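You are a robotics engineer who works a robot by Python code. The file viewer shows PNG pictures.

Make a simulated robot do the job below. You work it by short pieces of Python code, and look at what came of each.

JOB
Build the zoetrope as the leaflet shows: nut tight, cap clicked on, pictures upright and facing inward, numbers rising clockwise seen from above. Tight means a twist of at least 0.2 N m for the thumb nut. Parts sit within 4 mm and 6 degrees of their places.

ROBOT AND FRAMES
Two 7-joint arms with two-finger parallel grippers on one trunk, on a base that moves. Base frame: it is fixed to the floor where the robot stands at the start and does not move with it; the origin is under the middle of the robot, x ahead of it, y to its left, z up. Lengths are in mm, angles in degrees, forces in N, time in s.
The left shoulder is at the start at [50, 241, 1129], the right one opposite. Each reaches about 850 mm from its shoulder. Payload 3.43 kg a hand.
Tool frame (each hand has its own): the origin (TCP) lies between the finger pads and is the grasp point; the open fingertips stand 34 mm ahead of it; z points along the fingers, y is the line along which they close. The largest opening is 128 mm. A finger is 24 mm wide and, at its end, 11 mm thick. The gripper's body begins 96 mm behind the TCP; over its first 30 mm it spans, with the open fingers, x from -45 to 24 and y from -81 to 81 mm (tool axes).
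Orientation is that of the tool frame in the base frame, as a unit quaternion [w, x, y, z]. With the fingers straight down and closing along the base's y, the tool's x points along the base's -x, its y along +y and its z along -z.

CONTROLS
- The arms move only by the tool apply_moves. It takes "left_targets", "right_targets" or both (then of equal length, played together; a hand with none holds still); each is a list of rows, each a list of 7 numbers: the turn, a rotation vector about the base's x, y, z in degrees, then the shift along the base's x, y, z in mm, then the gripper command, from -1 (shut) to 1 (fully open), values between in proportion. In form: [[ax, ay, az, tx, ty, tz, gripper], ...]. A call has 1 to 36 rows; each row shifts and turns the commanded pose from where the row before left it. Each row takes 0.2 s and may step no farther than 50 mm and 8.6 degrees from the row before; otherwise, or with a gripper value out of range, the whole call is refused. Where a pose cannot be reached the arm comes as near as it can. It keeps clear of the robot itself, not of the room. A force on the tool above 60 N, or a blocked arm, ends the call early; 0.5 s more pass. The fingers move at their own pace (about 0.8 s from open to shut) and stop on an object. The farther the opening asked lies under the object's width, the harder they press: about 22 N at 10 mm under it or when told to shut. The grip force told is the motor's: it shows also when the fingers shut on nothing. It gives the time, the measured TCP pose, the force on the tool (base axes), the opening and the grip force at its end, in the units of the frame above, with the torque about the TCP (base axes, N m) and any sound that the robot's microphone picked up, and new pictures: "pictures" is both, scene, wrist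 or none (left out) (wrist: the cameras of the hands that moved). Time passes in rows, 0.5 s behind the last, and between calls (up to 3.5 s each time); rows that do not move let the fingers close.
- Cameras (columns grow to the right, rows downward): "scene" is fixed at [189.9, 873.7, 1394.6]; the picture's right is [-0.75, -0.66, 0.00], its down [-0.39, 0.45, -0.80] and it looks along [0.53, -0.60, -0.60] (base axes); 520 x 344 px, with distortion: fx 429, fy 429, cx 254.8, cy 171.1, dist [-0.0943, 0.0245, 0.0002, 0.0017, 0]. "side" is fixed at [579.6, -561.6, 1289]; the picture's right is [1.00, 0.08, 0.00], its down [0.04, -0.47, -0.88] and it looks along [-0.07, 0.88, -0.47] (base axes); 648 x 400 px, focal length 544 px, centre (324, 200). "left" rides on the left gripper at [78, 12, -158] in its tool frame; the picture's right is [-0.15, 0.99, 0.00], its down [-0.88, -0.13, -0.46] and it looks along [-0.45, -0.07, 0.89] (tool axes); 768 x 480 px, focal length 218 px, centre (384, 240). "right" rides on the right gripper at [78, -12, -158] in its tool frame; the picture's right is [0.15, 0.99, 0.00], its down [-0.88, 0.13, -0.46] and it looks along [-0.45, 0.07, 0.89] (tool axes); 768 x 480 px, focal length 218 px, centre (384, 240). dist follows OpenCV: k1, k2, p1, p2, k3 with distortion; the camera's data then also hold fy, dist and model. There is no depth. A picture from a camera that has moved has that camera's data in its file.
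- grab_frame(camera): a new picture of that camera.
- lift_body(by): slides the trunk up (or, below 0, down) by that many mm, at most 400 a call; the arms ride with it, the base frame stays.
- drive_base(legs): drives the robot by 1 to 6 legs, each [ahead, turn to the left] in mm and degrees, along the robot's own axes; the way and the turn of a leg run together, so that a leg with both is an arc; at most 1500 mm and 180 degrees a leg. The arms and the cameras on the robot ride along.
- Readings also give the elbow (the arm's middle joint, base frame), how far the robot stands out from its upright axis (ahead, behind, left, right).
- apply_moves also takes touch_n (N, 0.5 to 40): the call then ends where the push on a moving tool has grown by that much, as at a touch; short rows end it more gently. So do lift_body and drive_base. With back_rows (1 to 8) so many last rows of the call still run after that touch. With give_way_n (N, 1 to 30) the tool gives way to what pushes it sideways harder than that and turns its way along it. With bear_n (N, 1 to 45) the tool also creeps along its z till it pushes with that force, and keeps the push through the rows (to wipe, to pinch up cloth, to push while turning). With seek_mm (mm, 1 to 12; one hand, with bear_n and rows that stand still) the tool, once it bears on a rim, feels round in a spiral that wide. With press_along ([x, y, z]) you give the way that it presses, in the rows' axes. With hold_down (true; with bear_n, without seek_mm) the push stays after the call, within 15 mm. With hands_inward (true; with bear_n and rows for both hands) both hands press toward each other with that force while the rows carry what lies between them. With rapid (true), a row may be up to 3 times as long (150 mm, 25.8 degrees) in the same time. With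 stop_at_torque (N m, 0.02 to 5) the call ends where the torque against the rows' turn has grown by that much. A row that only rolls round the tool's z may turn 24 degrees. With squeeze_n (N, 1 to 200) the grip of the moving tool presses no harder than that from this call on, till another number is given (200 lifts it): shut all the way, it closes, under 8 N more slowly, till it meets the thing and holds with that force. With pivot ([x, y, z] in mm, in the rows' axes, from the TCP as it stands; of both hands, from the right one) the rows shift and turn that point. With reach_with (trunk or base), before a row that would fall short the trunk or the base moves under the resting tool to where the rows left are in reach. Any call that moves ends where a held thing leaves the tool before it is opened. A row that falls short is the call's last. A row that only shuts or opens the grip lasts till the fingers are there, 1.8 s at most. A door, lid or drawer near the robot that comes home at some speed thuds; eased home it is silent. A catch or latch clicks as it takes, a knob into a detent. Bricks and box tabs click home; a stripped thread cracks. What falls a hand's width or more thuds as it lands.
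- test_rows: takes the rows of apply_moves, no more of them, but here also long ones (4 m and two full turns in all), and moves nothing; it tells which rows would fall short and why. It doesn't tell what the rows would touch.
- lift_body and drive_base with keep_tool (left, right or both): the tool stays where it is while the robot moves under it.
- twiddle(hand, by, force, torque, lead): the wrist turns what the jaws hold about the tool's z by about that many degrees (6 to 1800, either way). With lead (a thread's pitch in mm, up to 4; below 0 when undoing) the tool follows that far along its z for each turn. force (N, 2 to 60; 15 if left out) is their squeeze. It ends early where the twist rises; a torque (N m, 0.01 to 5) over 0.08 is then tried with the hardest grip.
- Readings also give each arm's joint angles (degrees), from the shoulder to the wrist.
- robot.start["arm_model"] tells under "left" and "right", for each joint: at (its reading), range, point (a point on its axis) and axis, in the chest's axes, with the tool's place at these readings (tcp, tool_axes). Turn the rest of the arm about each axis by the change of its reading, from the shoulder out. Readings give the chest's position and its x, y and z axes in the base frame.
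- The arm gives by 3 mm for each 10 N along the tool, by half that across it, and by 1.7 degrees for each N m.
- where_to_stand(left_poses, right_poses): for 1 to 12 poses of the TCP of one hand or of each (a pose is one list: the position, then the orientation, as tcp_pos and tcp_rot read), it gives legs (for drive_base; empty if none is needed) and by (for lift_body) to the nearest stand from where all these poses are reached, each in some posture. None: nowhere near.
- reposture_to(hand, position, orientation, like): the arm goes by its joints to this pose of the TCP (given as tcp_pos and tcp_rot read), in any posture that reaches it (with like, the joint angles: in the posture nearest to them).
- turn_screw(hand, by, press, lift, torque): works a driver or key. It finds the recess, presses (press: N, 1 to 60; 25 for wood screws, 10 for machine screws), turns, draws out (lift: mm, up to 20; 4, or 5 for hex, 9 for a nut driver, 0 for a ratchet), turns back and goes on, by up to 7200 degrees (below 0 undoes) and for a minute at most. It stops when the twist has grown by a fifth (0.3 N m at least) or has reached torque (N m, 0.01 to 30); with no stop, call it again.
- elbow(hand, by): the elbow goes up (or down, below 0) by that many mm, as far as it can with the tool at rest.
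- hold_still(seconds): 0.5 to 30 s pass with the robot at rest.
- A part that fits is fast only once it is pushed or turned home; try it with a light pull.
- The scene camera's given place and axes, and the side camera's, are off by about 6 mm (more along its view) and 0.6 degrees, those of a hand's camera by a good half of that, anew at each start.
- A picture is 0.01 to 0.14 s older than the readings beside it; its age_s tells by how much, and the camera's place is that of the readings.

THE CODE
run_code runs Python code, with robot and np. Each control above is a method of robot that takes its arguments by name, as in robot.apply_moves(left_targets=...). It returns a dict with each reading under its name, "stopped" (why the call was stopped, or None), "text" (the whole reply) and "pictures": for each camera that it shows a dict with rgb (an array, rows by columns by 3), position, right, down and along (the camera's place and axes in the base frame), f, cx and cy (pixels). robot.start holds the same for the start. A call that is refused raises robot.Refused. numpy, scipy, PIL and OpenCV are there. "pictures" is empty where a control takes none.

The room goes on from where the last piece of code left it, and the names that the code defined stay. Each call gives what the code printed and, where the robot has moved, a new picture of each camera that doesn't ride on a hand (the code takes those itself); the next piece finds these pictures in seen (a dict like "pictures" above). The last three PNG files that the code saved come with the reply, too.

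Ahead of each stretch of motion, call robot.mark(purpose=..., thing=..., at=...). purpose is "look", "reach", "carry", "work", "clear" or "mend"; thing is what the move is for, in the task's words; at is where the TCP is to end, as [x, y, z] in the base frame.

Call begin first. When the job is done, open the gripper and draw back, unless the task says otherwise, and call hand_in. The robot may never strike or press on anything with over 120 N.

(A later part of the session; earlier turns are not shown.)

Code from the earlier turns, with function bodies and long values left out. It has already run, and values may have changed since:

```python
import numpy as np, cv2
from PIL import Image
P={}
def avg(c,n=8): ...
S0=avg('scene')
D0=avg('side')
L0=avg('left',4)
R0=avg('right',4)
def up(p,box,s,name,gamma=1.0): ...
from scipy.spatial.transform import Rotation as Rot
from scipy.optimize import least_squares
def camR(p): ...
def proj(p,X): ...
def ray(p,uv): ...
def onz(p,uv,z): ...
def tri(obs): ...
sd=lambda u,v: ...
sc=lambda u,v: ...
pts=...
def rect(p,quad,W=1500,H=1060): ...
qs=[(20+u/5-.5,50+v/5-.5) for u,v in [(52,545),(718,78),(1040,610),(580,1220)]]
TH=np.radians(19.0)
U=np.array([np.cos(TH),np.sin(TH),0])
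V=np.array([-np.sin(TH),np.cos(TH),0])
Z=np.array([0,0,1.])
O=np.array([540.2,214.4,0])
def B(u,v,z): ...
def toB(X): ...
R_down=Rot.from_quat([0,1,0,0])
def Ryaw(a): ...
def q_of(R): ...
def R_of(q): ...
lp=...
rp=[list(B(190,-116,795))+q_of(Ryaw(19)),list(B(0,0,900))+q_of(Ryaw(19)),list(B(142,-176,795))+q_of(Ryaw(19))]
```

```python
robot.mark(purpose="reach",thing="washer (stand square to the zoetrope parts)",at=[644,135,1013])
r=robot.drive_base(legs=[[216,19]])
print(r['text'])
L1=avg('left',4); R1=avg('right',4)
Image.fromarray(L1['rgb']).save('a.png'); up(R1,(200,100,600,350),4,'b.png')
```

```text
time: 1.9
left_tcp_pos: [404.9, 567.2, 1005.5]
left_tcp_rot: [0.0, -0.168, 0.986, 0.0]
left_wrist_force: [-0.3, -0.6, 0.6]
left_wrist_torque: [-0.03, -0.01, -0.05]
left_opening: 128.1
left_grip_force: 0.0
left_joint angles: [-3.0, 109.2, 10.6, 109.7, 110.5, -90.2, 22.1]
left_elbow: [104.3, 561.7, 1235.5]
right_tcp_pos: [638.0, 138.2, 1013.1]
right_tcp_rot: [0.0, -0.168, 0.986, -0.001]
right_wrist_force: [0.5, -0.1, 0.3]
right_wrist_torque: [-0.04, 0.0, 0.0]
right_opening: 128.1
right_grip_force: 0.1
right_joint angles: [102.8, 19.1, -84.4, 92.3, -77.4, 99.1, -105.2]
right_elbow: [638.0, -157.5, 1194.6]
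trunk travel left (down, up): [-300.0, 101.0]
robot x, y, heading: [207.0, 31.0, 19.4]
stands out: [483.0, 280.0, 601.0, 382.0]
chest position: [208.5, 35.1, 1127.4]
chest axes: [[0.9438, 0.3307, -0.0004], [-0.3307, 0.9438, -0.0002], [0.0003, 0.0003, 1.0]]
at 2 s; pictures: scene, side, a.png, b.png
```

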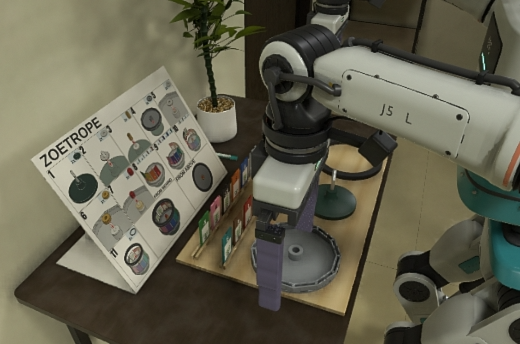

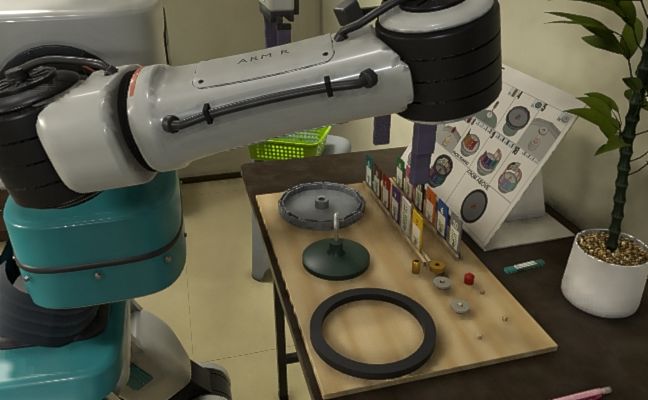

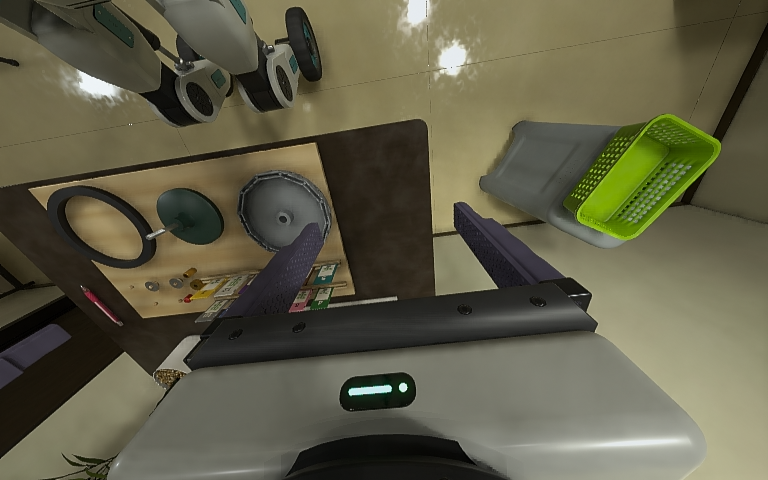

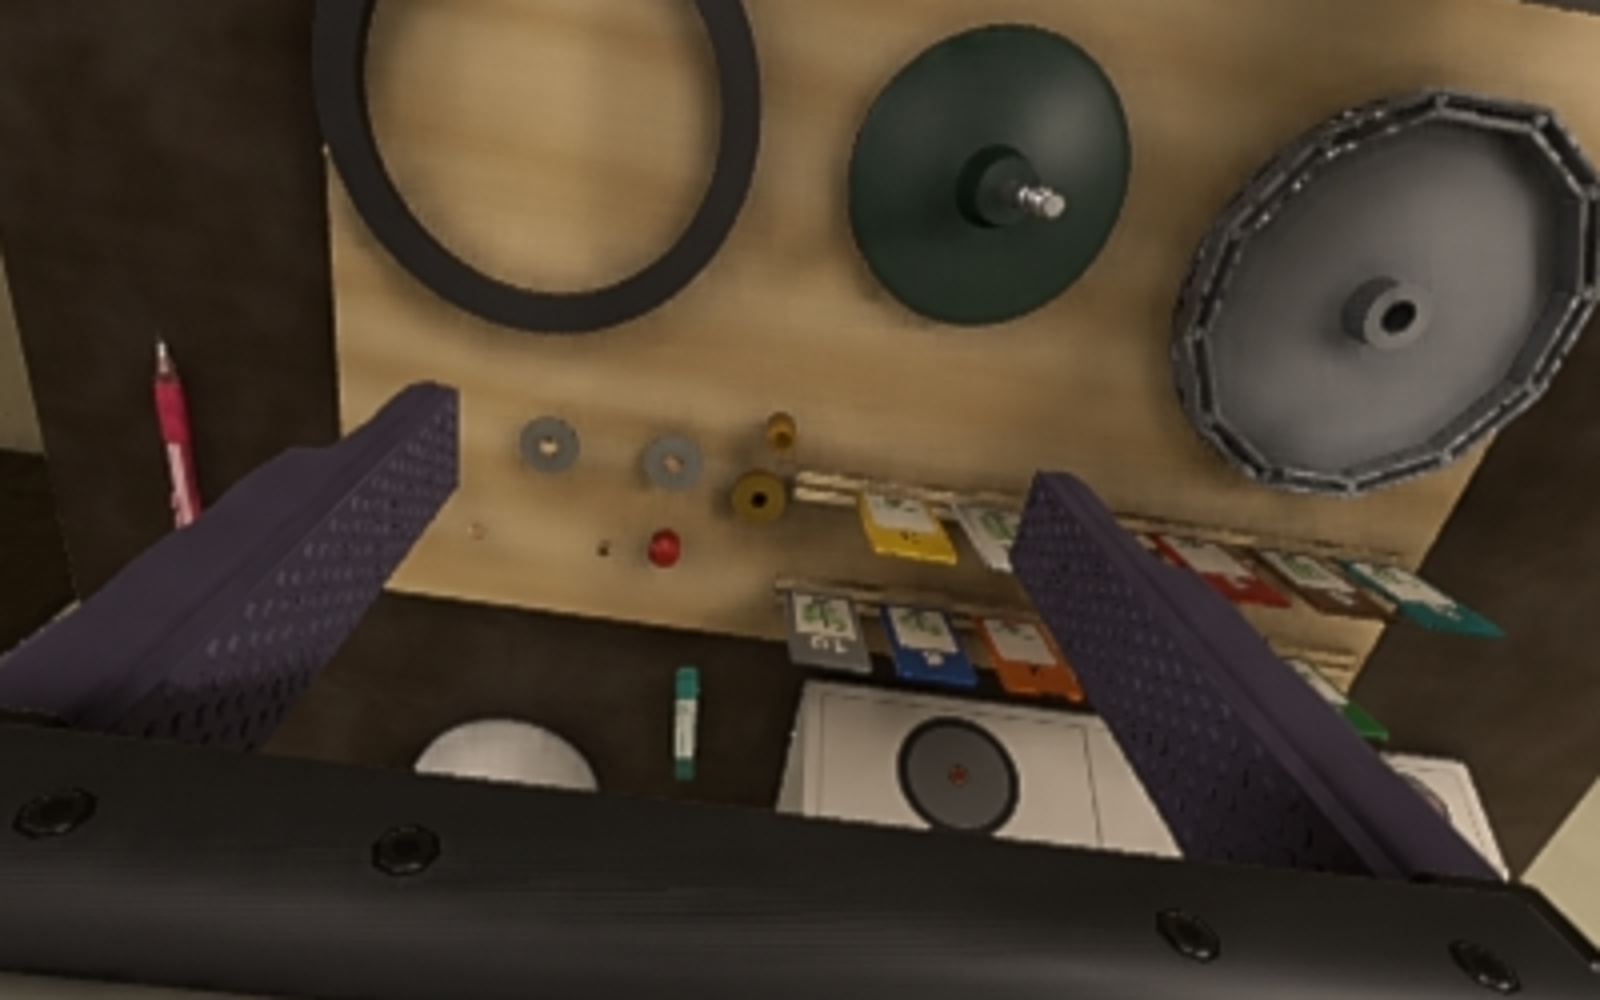

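```python
up(L1,(20,130,370,330),4.5,'a.png',0.8)
up(R1,(310,195,420,250),13,'b.png',0.8)
up(D0,(400,245,520,345),12,'c.png',0.8)
print(R1['position'],R1['right'],R1['down'],R1['along'])
```

```text
[ 566.3  103.4 1171. ] [-0.46  0.89 -0.  ] [0.79 0.41 0.46] [ 0.4   0.21 -0.89]
at 2 s; pictures: a.png, b.png, c.png
```

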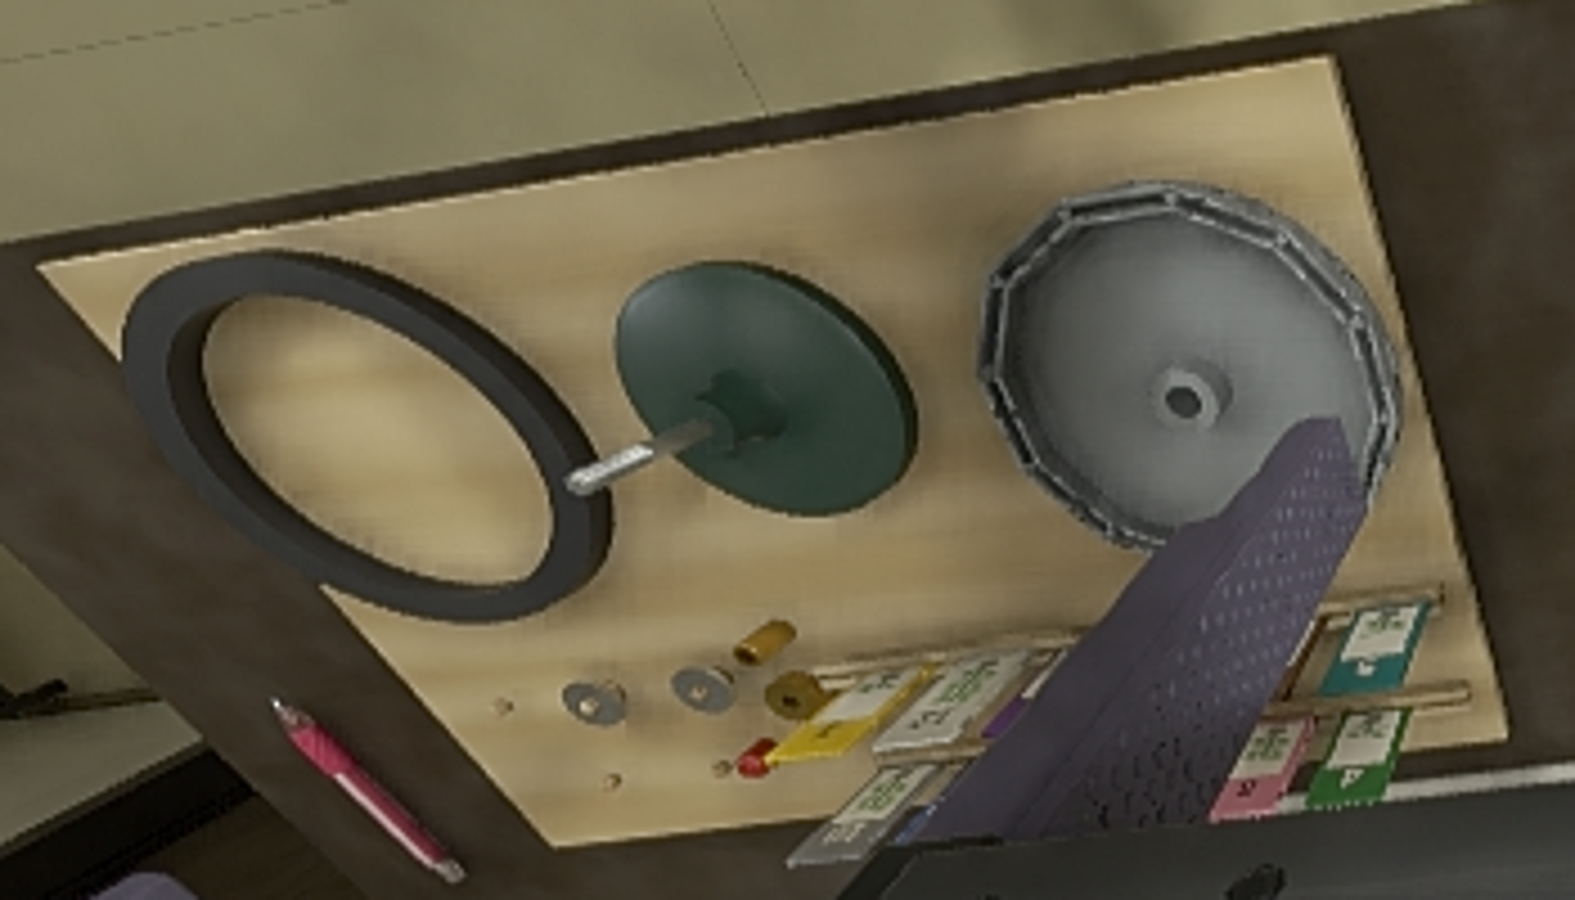

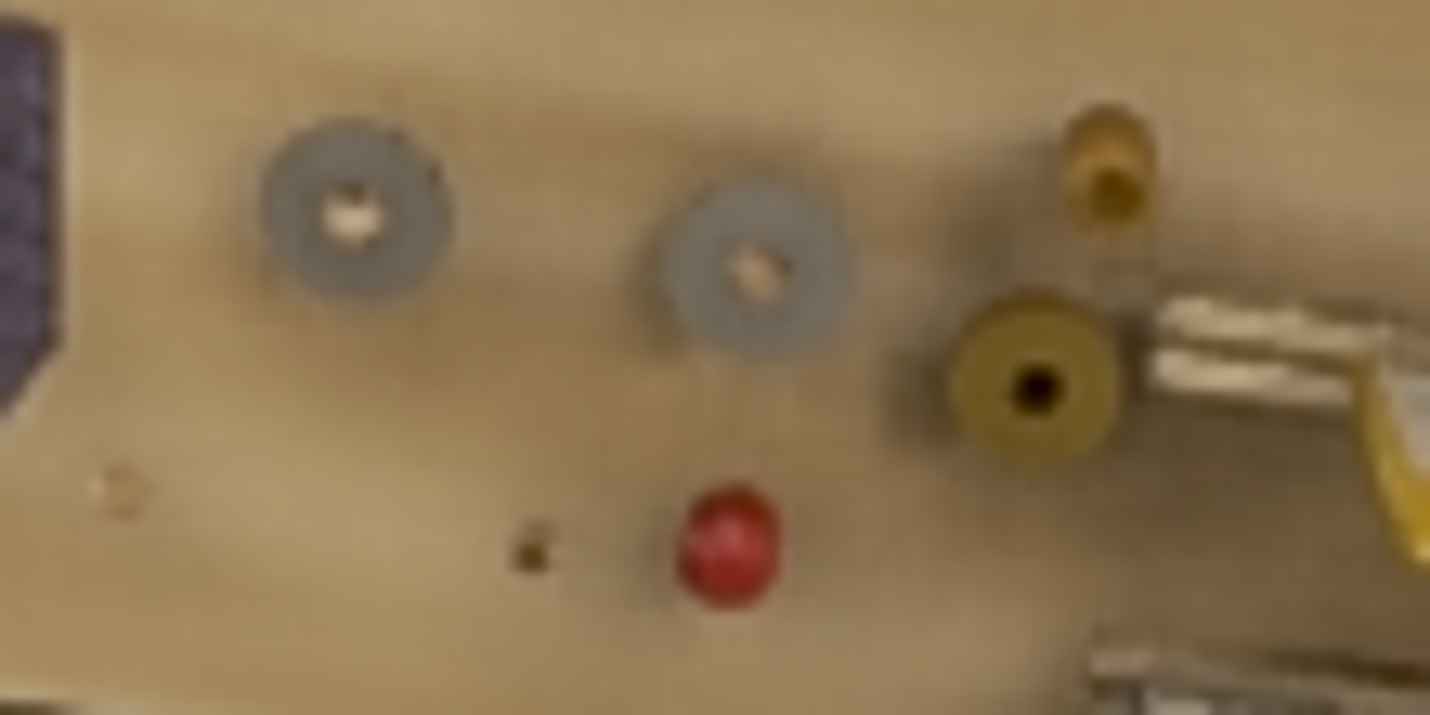

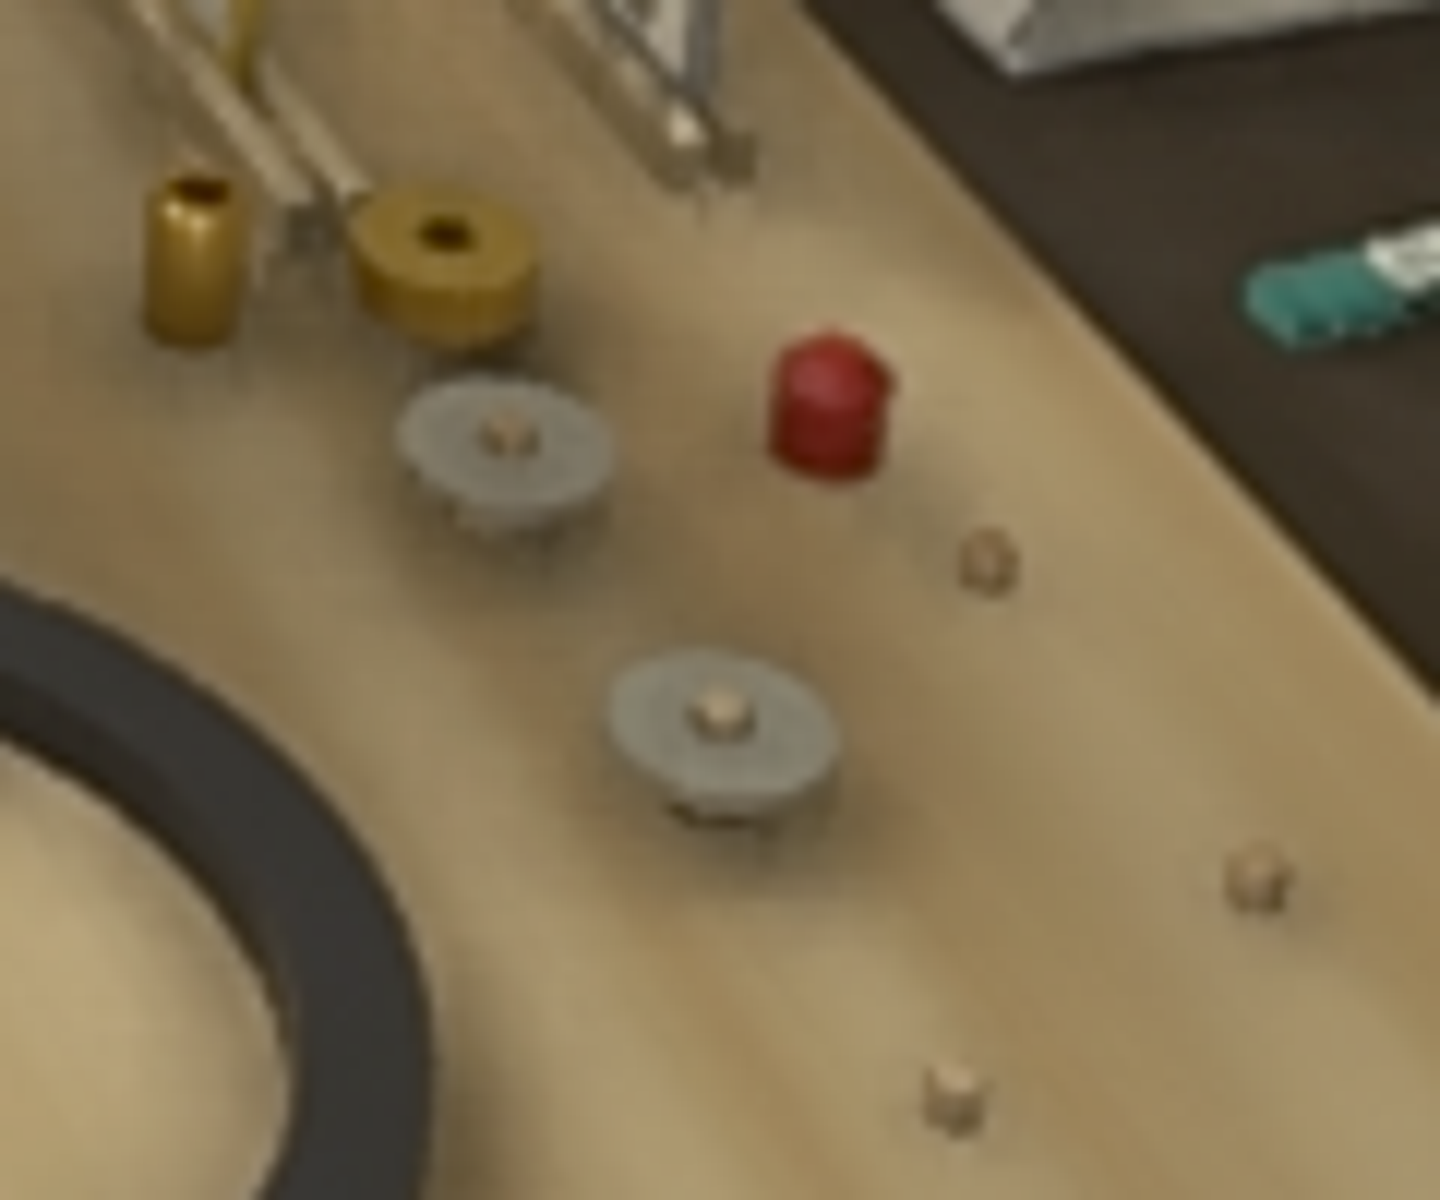

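```python
VIEWS={}; OBS=[]
def addview(n,p,cam): p=dict(p); p['cam']=cam; VIEWS[n]=p; return p
for n,p,c in [('S0',S0,'scene'),('D0',D0,'side'),('L0',L0,'left'),('R0',R0,'right'),('L1',L1,'left'),('R1',R1,'right')]: addview(n,p,c)
def addobs(view,org,s,d,sig=0.5):
    for k,(u,v) in d.items(): OBS.append((view,k,np.array([org[0]+u/s,org[1]+v/s]),sig))
addobs('D0',(250,140),4,dict(bFL=(24,220),bBR=(1229,824),bFR=(297,1022),sp=(345,294),hub=(287,234),yelR=(690,312),tealL=(468,53),greyR=(848,322),greenL=(590,62)),0.6)
addobs('D0',(400,245),12,dict(slv=(199,188),nut=(445,233),w1=(506,443),w2=(722,722),cap=(832,358),pa=(1258,865),pb=(953,1085)),0.4)
addobs('S0',(170,115),6,dict(bFL=(1045,1192),bBL=(37,862),bBR=(617,64),sp=(988,338),hub=(755,808),slv=(720,316),w1=(703,267),w2=(744,193),cap=(595,230),pa=(651,141),pb=(783,139),yelR=(637,250),tealL=(312,738),greyR=(516,184),greenL=(174,637)),0.5)
addobs('R1',(200,100),4,dict(sp=(1052,206),hub=(1398,316),yelR=(875,551),greyR=(793,660),tealL=(1503,633),greenL=(1387,737)),0.6)
addobs('R1',(310,195),13,dict(w2=(355,212),w1=(758,268),nut=(1037,388),slv=(1115,195),cap=(727,560),pa=(118,492)),0.3)
addobs('R0',(340,150),3.5,dict(bFL=(1106,84),bFR=(62,260),hub=(897,331),nut=(436,549),w1=(372,542),tealL=(1062,538),greenL=(984,614)),0.6)
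addobs('L0',(180,160),5,dict(bFL=(1033,108),hub=(968,485),bFR=(0,657)),0.5)
addobs('L1',(20,130),4.5,dict(bFL=(1331,57),bFR=(36,267),bBR=(555,847),bBL=(1508,738),hub=(1183,402),sp=(575,484),w1=(701,690),w2=(591,704),slv=(746,655),nut=(790,698),greyR=(786,866),pa=(611,781),pb=(501,707)),0.6)
CAMT={'left':np.array([78,11.5,-158.]),'right':np.array([78,-11.5,-158.])}
# nominal camera axes in the tool frame
CAMR={}
def tool_of(r,h): return np.array(r[h+'_tcp_pos']),R_of(r[h+'_tcp_rot'])
for h,p in (('left',P['left']),('right',P['right'])):
    x,R=tool_of(robot.start,h); print(h,R.inv().apply(p['position']-x), camR(p)@R.as_matrix())
for h,p in (('left',L1),('right',R1)):
    x,R=tool_of(r,h); print(h,R.inv().apply(p['position']-x), np.round(camR(p)@R.as_matrix(),4).tolist())
print(r['right_tcp_pos'],r['right_tcp_rot'],R1['right'].tolist(),R1['position'].tolist())
for i in range(3):
    g=robot.grab_frame(camera='right'); print(g['text'][:200], g['pictures']['right']['position'])
```

```text
left [  78.5   11.6 -158.8] [[-0.15  0.99  0.  ]
 [-0.88 -0.13 -0.46]
 [-0.45 -0.07  0.89]]
right [  78.6  -11.  -158.3] [[ 0.15  0.99  0.  ]
 [-0.88  0.13 -0.46]
 [-0.45  0.07  0.89]]
left [  78.43   12.37 -158.9 ] [[-0.1472, 0.9891, 0.0009], [-0.881, -0.1307, -0.4547], [-0.4496, -0.0678, 0.8906]]
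right [  79.23   -9.4  -157.86] [[0.1437, 0.9896, -0.0017], [-0.8805, 0.1271, -0.4566], [-0.4517, 0.0671, 0.8897]]
[638.0, 138.2, 1013.1] [0.0, -0.168, 0.986, -0.001] [-0.4633, 0.8862, -0.0002] [566.3, 103.4, 1171.0]
taken [ 566.3  103.4 1171. ]
taken [ 566.3  103.4 1171. ]
taken [ 566.3  103.4 1171. ]
at 2 s; pictures: none, as the robot has not moved
```

```python
CAMS=['scene','side','left','right']
DEL={c:np.zeros(6) for c in CAMS}   # shift (cam axes, mm), turn (cam axes, deg)
VDEL={}; PT={}
def corr(p,d,vd=None):
    q=dict(p); R=camR(p)
    q['position']=p['position']+R.T@d[:3]
    R2=Rot.from_rotvec(np.radians(d[3:])).as_matrix().T@R
    if vd is not None:
        q['position']=q['position']+vd[:3]; R2=R2@Rot.from_rotvec(np.radians(vd[3:])).as_matrix().T
    q['right'],q['down'],q['along']=R2; return q
def C(n):
    p=VIEWS[n] if isinstance(n,str) else n
    return corr(p,DEL[p['cam']],VDEL.get(n) if isinstance(n,str) else None)
# nominal camera frames in the tool frame
def nomcam(h):
    s=1 if h=='left' else -1
    al=np.array([-0.4510,-s*0.0668,0.8900]); al/=np.linalg.norm(al)
    ri=np.array([-s*0.1462,0.9893,0]); ri-=al*(ri@al); ri/=np.linalg.norm(ri)
    return dict(position=np.array([78,s*11.55,-158.]),right=ri,down=np.cross(al,ri),along=al,f=217.9,cx=384.,cy=240.,cam=h)
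TOOLOBS=[]  # (hand, point in tool frame, uv, sigma)
BOARD=['bFL','bFR','bBL','bBR']
def BA(vs=(0.6,0.06),verbose=True):
    names=sorted({o[1] for o in OBS}); names=[k for k in names if sum(o[1]==k for o in OBS)>1]
    hv=[n for n in VIEWS if VIEWS[n]['cam'] in('left','right') and any(o[0]==n for o in OBS)]
    for k in names:
        if k not in PT: PT[k]=tri([(C(o[0]),o[2]) for o in OBS if o[1]==k])[0]
    x0=np.r_[np.concatenate([DEL[c] for c in CAMS]),np.concatenate([VDEL.get(n,np.zeros(6)) for n in hv]),np.concatenate([PT[k] for k in names])]
    byv={}
    for o in OBS:
        if o[1] in names: byv.setdefault(o[0],[]).append(o)
    def unpack(x):
        D={c:x[6*i:6*i+6] for i,c in enumerate(CAMS)}; o=24
        VD={n:x[o+6*i:o+6*i+6] for i,n in enumerate(hv)}; o+=6*len(hv)
        return D,VD,{k:x[o+3*i:o+3*i+3] for i,k in enumerate(names)}
    def f(x,rep=False):
        D,VD,PP=unpack(x); res=[]
        for n,os_ in byv.items():
            c=corr(VIEWS[n],D[VIEWS[n]['cam']],VD.get(n))
            e=proj(c,[PP[o[1]] for o in os_])-np.array([o[2] for o in os_])
            if rep: print(n,'rms %.2f'%np.sqrt((e**2).mean()),[(o[1],np.round(ee,1).tolist()) for o,ee in zip(os_,e) if np.abs(ee).max()>1.6*o[3]], np.round(VD.get(n,0),2))
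            res.append((e/np.array([o[3] for o in os_])[:,None]).ravel())
        for h,X,uv,s in TOOLOBS:
            e=proj(corr(nomcam(h),D[h]),X)[0]-uv; res.append(e/s)
            if rep: print('tool',h,X,np.round(e,1))
        for c in CAMS: res.append(D[c]/(np.array([4,4,7,.5,.5,.5]) if c in('scene','side') else np.array([2.5,2.5,3,.3,.3,.3])))
        for n in hv: res.append(VD[n]/np.array([vs[0]]*3+[vs[1]]*3))
        zs=np.array([PP[k][2] for k in BOARD]); res.append((zs-zs.mean())/0.2)
        return np.concatenate(res)
    s=least_squares(f,x0,loss='soft_l1',f_scale=1.5)
    D,VD,PP=unpack(s.x); DEL.update(D); VDEL.update(VD); PT.update(PP)
    if verbose:
        f(s.x,True)
        cov=np.linalg.inv(s.jac.T@s.jac); sg=unpack(np.sqrt(np.diag(cov)))
        for c in CAMS: print(c,DEL[c],'+-',sg[0][c])
        for k in names: print(k,PT[k],toB(PT[k]),'+-',sg[2][k])
BA()
for h,pp in (('right',R1),('left',L1)):
    c=corr(nomcam(h),DEL[h])
    print(h,proj(c,[[12,-64,34],[-12,-64,34],[12,64,34],[-12,64,34]]))
def mosaic(items,name,cols=2):
    ims=[]
    for a,box,s,g in items:
        a=a['rgb'] if isinstance(a,dict) else a
        a=(255*(a/255.)**g).astype(np.uint8)
        im=Image.fromarray(a).crop(box); ims.append(im.resize((int(im.width*s),int(im.height*s)),Image.BICUBIC))
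    w=max(i.width for i in ims);h=max(i.height for i in ims)
    out=Image.new('RGB',(w*cols,h*((len(ims)+cols-1)//cols)))
    for k,i in enumerate(ims): out.paste(i,(k%cols*w,k//cols*h))
    out.save(name)
mosaic([(R0,(280,185,340,245),10,.6),(R0,(435,205,495,265),10,.6),(L1,(285,210,345,270),10,.6),(L1,(435,190,495,250),10,.6)],'a.png')
```

```text
D0 rms 0.17 [] 0
S0 rms 0.29 [] 0
R1 rms 0.27 [('tealL', [-0.1, 1.0])] [-0.13  0.1  -0.14  0.    0.01 -0.  ]
R0 rms 0.36 [('bFR', [-0.2, 1.1])] [ 0.18 -0.14  0.05 -0.01 -0.02  0.01]
L0 rms 0.28 [] [-0.04  0.24  0.15  0.01 -0.   -0.02]
L1 rms 0.32 [] [-0.04 -0.26 -0.1  -0.01 -0.    0.01]
scene [-3.24 -0.11 -1.25  0.36  0.08 -0.22] +- [3.4  2.88 3.51 0.16 0.21 0.24]
side [-0.46 -1.35 -1.68 -0.01  0.24  0.04] +- [3.07 3.14 4.47 0.17 0.17 0.19]
left [-0.19 -2.61 -3.88 -0.03 -0.15  0.09] +- [1.78 2.18 2.68 0.17 0.17 0.16]
right [-0.18  0.73  4.03 -0.21 -0.07 -0.14] +- [2.05 1.95 2.81 0.22 0.18 0.15]
bBL [679.64 547.79 763.13] [240.38 269.83 763.13] +- [2.91 2.21 3.11]
bBR [859.9   26.63 763.12] [ 241.15 -281.62  763.12] +- [3.2  2.78 3.12]
bFL [364.93 440.   763.14] [-92.28 270.37 763.14] +- [1.95 1.77 3.11]
bFR [545.76 -83.13 763.1 ] [ -91.61 -283.13  763.1 ] +- [2.36 2.56 3.11]
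cap [760.23 163.18 778.92] [ 191.37 -120.06  778.92] +- [2.71 2.32 3.19]
greenL [658.88 497.19 839.93] [204.28 228.75 839.93] +- [2.44 2.18 3.14]
greyR [751.13 228.75 840.32] [204.12 -55.1  840.32] +- [2.63 2.2  2.99]
hub [506.51 392.23 786.3 ] [ 26.04 179.11 786.3 ] +- [2.1  1.77 3.07]
nut [712.87 191.92 776.81] [155.95 -77.47 776.81] +- [2.54 2.16 3.14]
pa [798.71  75.93 767.99] [ 199.34 -215.09  767.99] +- [2.87 2.54 3.17]
pb [754.95  34.86 767.46] [ 144.59 -239.68  767.46] +- [2.75 2.56 3.16]
slv [678.07 185.56 786.69] [120.97 -72.15 786.69] +- [2.41 2.1  3.06]
sp [544.83 209.87 856.03] [  2.9   -5.79 856.03] +- [2.08 1.88 2.83]
tealL [594.79 499.86 840.53] [144.55 252.14 840.53] +- [2.3  2.11 3.08]
w1 [716.03 147.12 774.45] [ 144.34 -120.86  774.45] +- [2.56 2.23 3.11]
w2 [735.72  90.88 774.69] [ 144.65 -180.44  774.69] +- [2.63 2.39 3.1 ]
yelR [686.95 232.26 840.2 ] [144.57 -30.89 840.2 ] +- [2.45 2.19 3.06]
right [[315.07 197.29]
 [314.96 222.1 ]
 [454.85 217.4 ]
 [447.57 240.19]]
left [[317.15 222.36]
 [323.96 244.09]
 [451.52 203.29]
 [451.74 226.91]]
at 2 s; pictures: a.png
```

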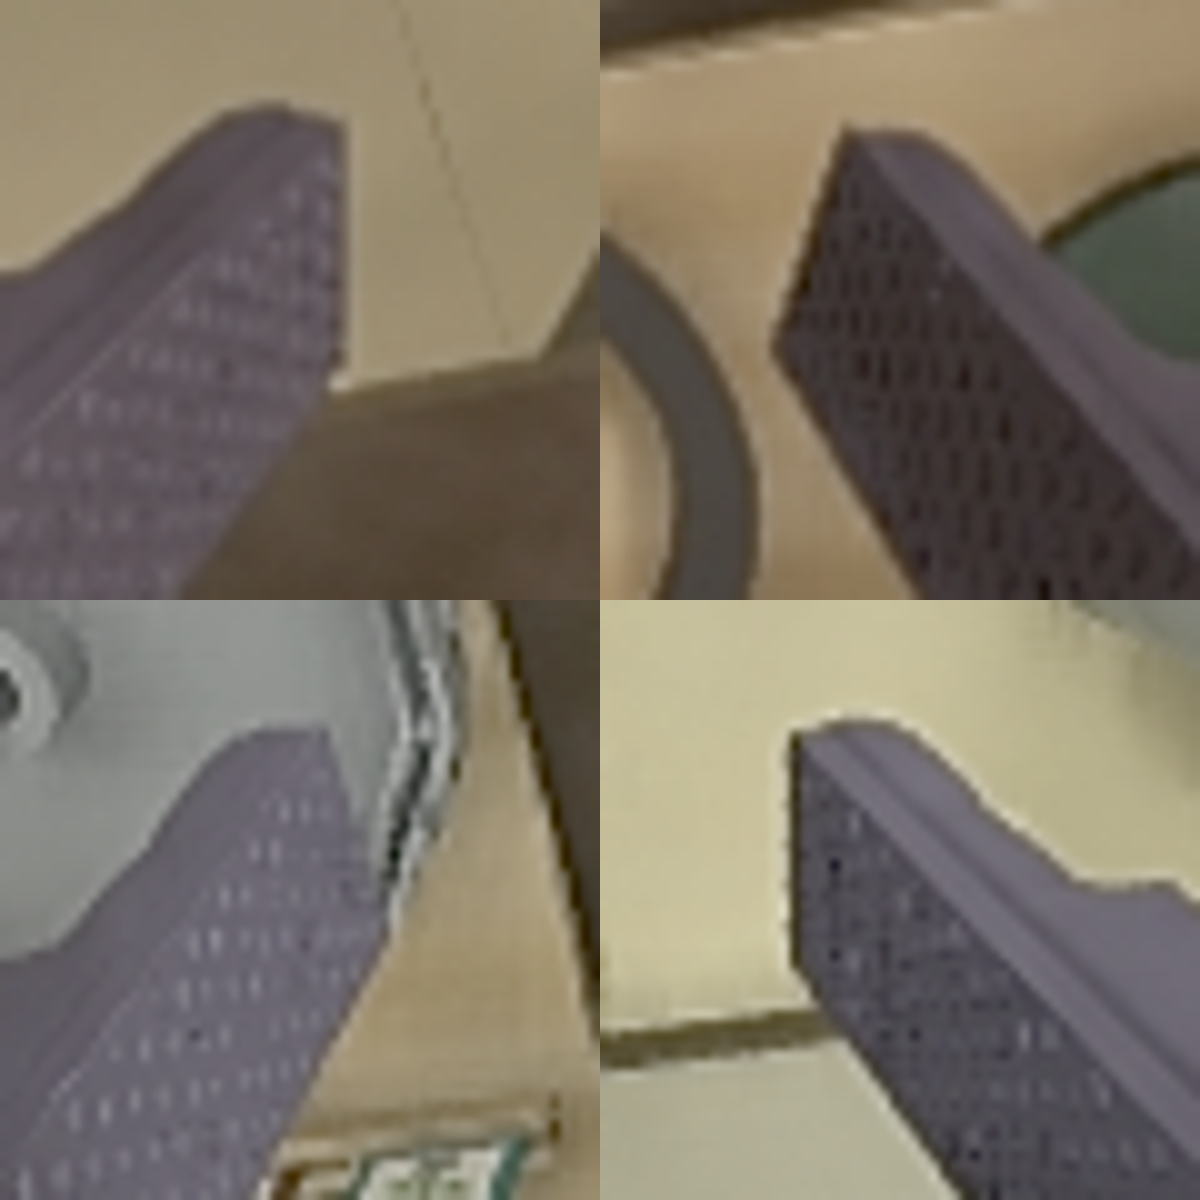

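```python
TOOLOBS[:]=[('right',[11.5,-64.2,33.5],np.array([314.6,197.4]),0.6),('right',[-11.5,-64.2,33.5],np.array([314.6,221.0]),0.6),
('right',[11.5,64.2,33.5],np.array([459.5,217.3]),0.6),('right',[-11.5,64.2,33.5],np.array([452.0,239.6]),0.6),
('left',[11.5,-64.2,33.5],np.array([317.6,223.0]),0.6),('left',[11.5,64.2,33.5],np.array([454.0,203.3]),0.6),('left',[-11.5,64.2,33.5],np.array([454.0,226.5]),0.6)]
BA()
def tcp_from_cam(p):
    n=nomcam(p['cam']); Rt=camR(p).T@camR(n)
    return p['position']-Rt@n['position'],Rot.from_matrix(Rt)
def yaw_of(R): x=R.as_matrix()[:,0]; return np.degrees(np.arctan2(-x[1],-x[0]))
def tilt_of(R): z=R.as_matrix()[:,2]; return np.degrees(z[:2])
CMD={}
for h,n in (('left','L1'),('right','R1')):
    x,R=tcp_from_cam(VIEWS[n]); CMD[h]=[x,R,1.0]; print(h,x,yaw_of(R),tilt_of(R))
def G(mm): return float(np.clip(mm/64.-1,-1,1))
def plan(h,wps,v=42.,w=8.0,blend=25.,ease=True,nmin=1):
    """wps: list of (pos, Rot or None, grip or None); rounded corners, eased ends"""
    x0,R0_,g0=CMD[h]; K=[(np.array(x0),R0_,g0)]
    for p,R,g in wps: K.append((np.array(p,float),K[-1][1] if R is None else R,K[-1][2] if g is None else g))
    seg=[max(np.linalg.norm(b[0]-a[0])/v,np.degrees((b[1]*a[1].inv()).magnitude())/w,1e-6) for a,b in zip(K,K[1:])]
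    T=np.r_[0,np.cumsum(seg)]
    def raw(t):
        i=min(max(np.searchsorted(T,t,side='right')-1,0),len(seg)-1); s=np.clip((t-T[i])/seg[i],0,1); a,b=K[i],K[i+1]
        return a[0]+s*(b[0]-a[0]),Rot.from_rotvec(s*(b[1]*a[1].inv()).as_rotvec())*a[1],a[2]+s*(b[2]-a[2])
    def at(t):
        p,R,g=raw(t)
        for i in range(1,len(K)-1):
            d=min(blend/v,seg[i-1]/2,seg[i]/2)
            if abs(t-T[i])<d:
                s=(t-T[i]+d)/(2*d); p=(1-s)**2*raw(T[i]-d)[0]+2*s*(1-s)*K[i][0]+s*s*raw(T[i]+d)[0]
        return p,R,g
    n=max(int(np.ceil(T[-1]+(1.6 if ease and T[-1]>1 else 0))),nmin)
    wt=np.ones(n)
    if ease and n>=4: wt[0]=0.5; wt[-1]=0.3; wt[-2]=0.7
    elif ease and n==3: wt[:]=[0.8,1,0.6]
    ts=np.cumsum(wt)/wt.sum()*T[-1]
    rows=[];prev=K[0]
    for t in ts:
        c=at(t); rows.append([*np.degrees((c[1]*prev[1].inv()).as_rotvec()),*(c[0]-prev[0]),c[2]]); prev=c
    return [[float(a) for a in r_] for r_ in rows],list(K[-1])
LAST={}
def brief(r,hs):
    print('t',r['time'],'stopped:',r['stopped'])
    for h in hs:
        R=R_of(r[h+'_tcp_rot'])
        print(h,'tcp',r[h+'_tcp_pos'],'B',toB(r[h+'_tcp_pos']),'yaw %.1f'%yaw_of(R),'tilt',tilt_of(R),'F',r[h+'_wrist_force'],'T',r[h+'_wrist_torque'],'open',r[h+'_opening'],'grip',r[h+'_grip_force'],'J',r[h+'_joint angles'])
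    for l in r['text'].split('\n'):
        if not l.startswith(('left_','right_','time','trunk','robot x','stands','chest')): print('  >',l)
def go(h,wps,hold=0,kw={},**pk):
    rows,end=plan(h,wps,**pk); rows+=[[0,0,0,0,0,0,end[2]]]*hold
    r=robot.apply_moves(**{h+'_targets':rows},**kw); LAST['r']=r
    CMD[h]=end
    if r['stopped']: CMD[h]=[np.array(r[h+'_tcp_pos']),R_of(r[h+'_tcp_rot']),end[2]]
    brief(r,[h]); return r
def snap(n,cam,k=3):
    p=addview(n,avg(cam,k),cam)
    if cam in('left','right'):
        x,R=tcp_from_cam(p); print(n,'tcp by cam',x,'B',toB(x),'yaw %.2f'%yaw_of(R),'tilt',tilt_of(R),'cmd diff',x-CMD[cam][0])
    return p
rows,end=plan('right',[(PT['w2']+[0,0,85],Ryaw(19),G(44))])
print(len(rows),robot.test_rows(right_targets=rows)['text'])
```

```text
D0 rms 0.18 [] 0
S0 rms 0.31 [('sp', [-0.1, -0.8])] 0
R1 rms 0.29 [('tealL', [-0.1, 1.0])] [-0.31 -0.1  -0.05 -0.01  0.01  0.  ]
R0 rms 0.32 [('bFR', [-0.1, 1.0])] [ 0.11 -0.03  0.12 -0.   -0.01  0.02]
L0 rms 0.26 [] [ 0.06  0.28  0.08  0.02 -0.01 -0.01]
L1 rms 0.32 [] [ 0.04 -0.16 -0.13 -0.01 -0.    0.02]
tool right [11.5, -64.2, 33.5] [ 0.3 -0.7]
tool right [-11.5, -64.2, 33.5] [0.2 0.3]
tool right [11.5, 64.2, 33.5] [-0.4  0.2]
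tool right [-11.5, 64.2, 33.5] [-0.3  0.4]
tool left [11.5, -64.2, 33.5] [-0.3 -0.2]
tool left [11.5, 64.2, 33.5] [0.  0.1]
tool left [-11.5, 64.2, 33.5] [ 0.1 -0.1]
scene [-3.86  0.43  0.65  0.27  0.03 -0.22] +- [3.32 2.58 2.8  0.15 0.2  0.23]
side [ 0.9   0.88 -2.05 -0.13  0.28  0.06] +- [2.73 2.77 2.91 0.16 0.15 0.18]
left [-1.96 -2.52 -1.33 -0.01  0.01  0.11] +- [0.68 0.69 0.97 0.16 0.13 0.12]
right [-2.31  0.91  9.42 -0.17 -0.01 -0.13] +- [0.68 0.76 0.85 0.2  0.16 0.11]
bBL [682.51 547.62 758.57] [243.05 268.73 758.57] +- [1.96 1.37 1.66]
bBR [862.86  25.89 758.55] [ 243.7  -283.29  758.55] +- [1.94 1.47 1.66]
bFL [366.81 439.19 758.57] [-90.76 268.99 758.57] +- [0.91 0.93 1.65]
bFR [547.81 -84.04 758.55] [ -89.97 -284.66  758.55] +- [1.37 1.23 1.66]
cap [762.87 162.48 774.37] [ 193.64 -121.58  774.37] +- [1.5  1.11 1.77]
greenL [661.59 496.58 835.36] [206.64 227.29 835.36] +- [1.34 1.44 1.79]
greyR [753.75 227.92 836.07] [206.31 -56.74 836.07] +- [1.44 1.1  1.57]
hub [508.93 391.37 781.78] [ 28.05 177.51 781.78] +- [1.   0.84 1.57]
nut [715.43 191.12 772.33] [158.11 -79.06 772.33] +- [1.34 0.98 1.7 ]
pa [801.43  75.25 763.36] [ 201.7  -216.62  763.36] +- [1.63 1.19 1.71]
pb [757.58  34.11 762.92] [ 146.84 -241.24  762.92] +- [1.56 1.26 1.75]
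slv [680.61 184.76 782.33] [123.11 -73.74 782.33] +- [1.22 0.91 1.62]
sp [547.28 208.76 851.98] [  4.86  -7.64 851.98] +- [0.98 0.87 1.39]
tealL [597.39 499.16 836.02] [146.79 250.63 836.02] +- [1.25 1.39 1.7 ]
w1 [718.59 146.35 769.96] [ 146.52 -122.42  769.96] +- [1.34 0.96 1.66]
w2 [738.3   90.18 770.2 ] [ 146.87 -181.95  770.2 ] +- [1.42 1.07 1.67]
yelR [689.49 231.41 835.94] [146.7  -32.52 835.94] +- [1.33 1.22 1.76]
left [ 404.05  567.59 1006.29] 19.283461490478405 [-0.07 -0.06]
right [ 636.21  139.92 1013.01] 19.190330276579136 [ 0.02 -0.01]
7 every row is in reach
at 2 s; pictures: scene, side
```

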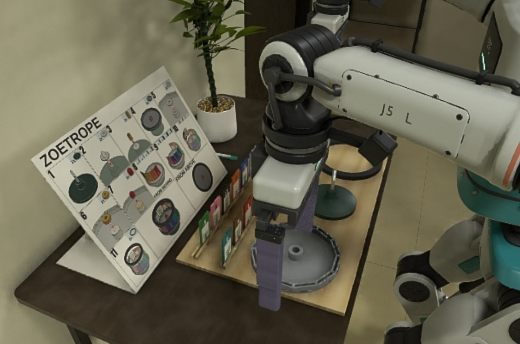

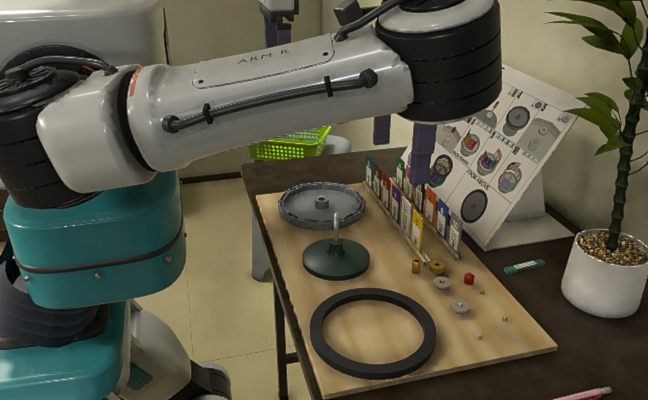

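```python
robot.mark(purpose="reach",thing="first washer",at=list(PT['w2']+[0,0,27]))
r=go('right',[(PT['w2']+[0,0,75],Ryaw(19),G(44))])
R2=snap('R2','right')
up(R2,(230,20,630,320),4,'a.png',0.8); up(R2,(330,160,490,270),9,'b.png',0.8)
```

```text
t 3.8 stopped: None
right tcp [738.4, 90.2, 843.6] B [ 146.97 -181.96  843.6 ] yaw 19.0 tilt [ 0.25 -0.08] F [-0.1, -0.3, -0.2] T [-0.01, 0.0, 0.01] open 44.6 grip 0.0 J [86.4, 26.7, -93.5, 83.2, -92.8, 84.5, -122.9]
  > right joints allow a turn about the tool's z of: [290.0, -40.0]
R2 tcp by cam [738.25  90.56 844.78] B [ 146.94 -181.57  844.78] yaw 18.99 tilt [0.2  0.06] cmd diff [-0.06  0.38 -0.42]
at 4 s; pictures: scene, side, a.png, b.png
```

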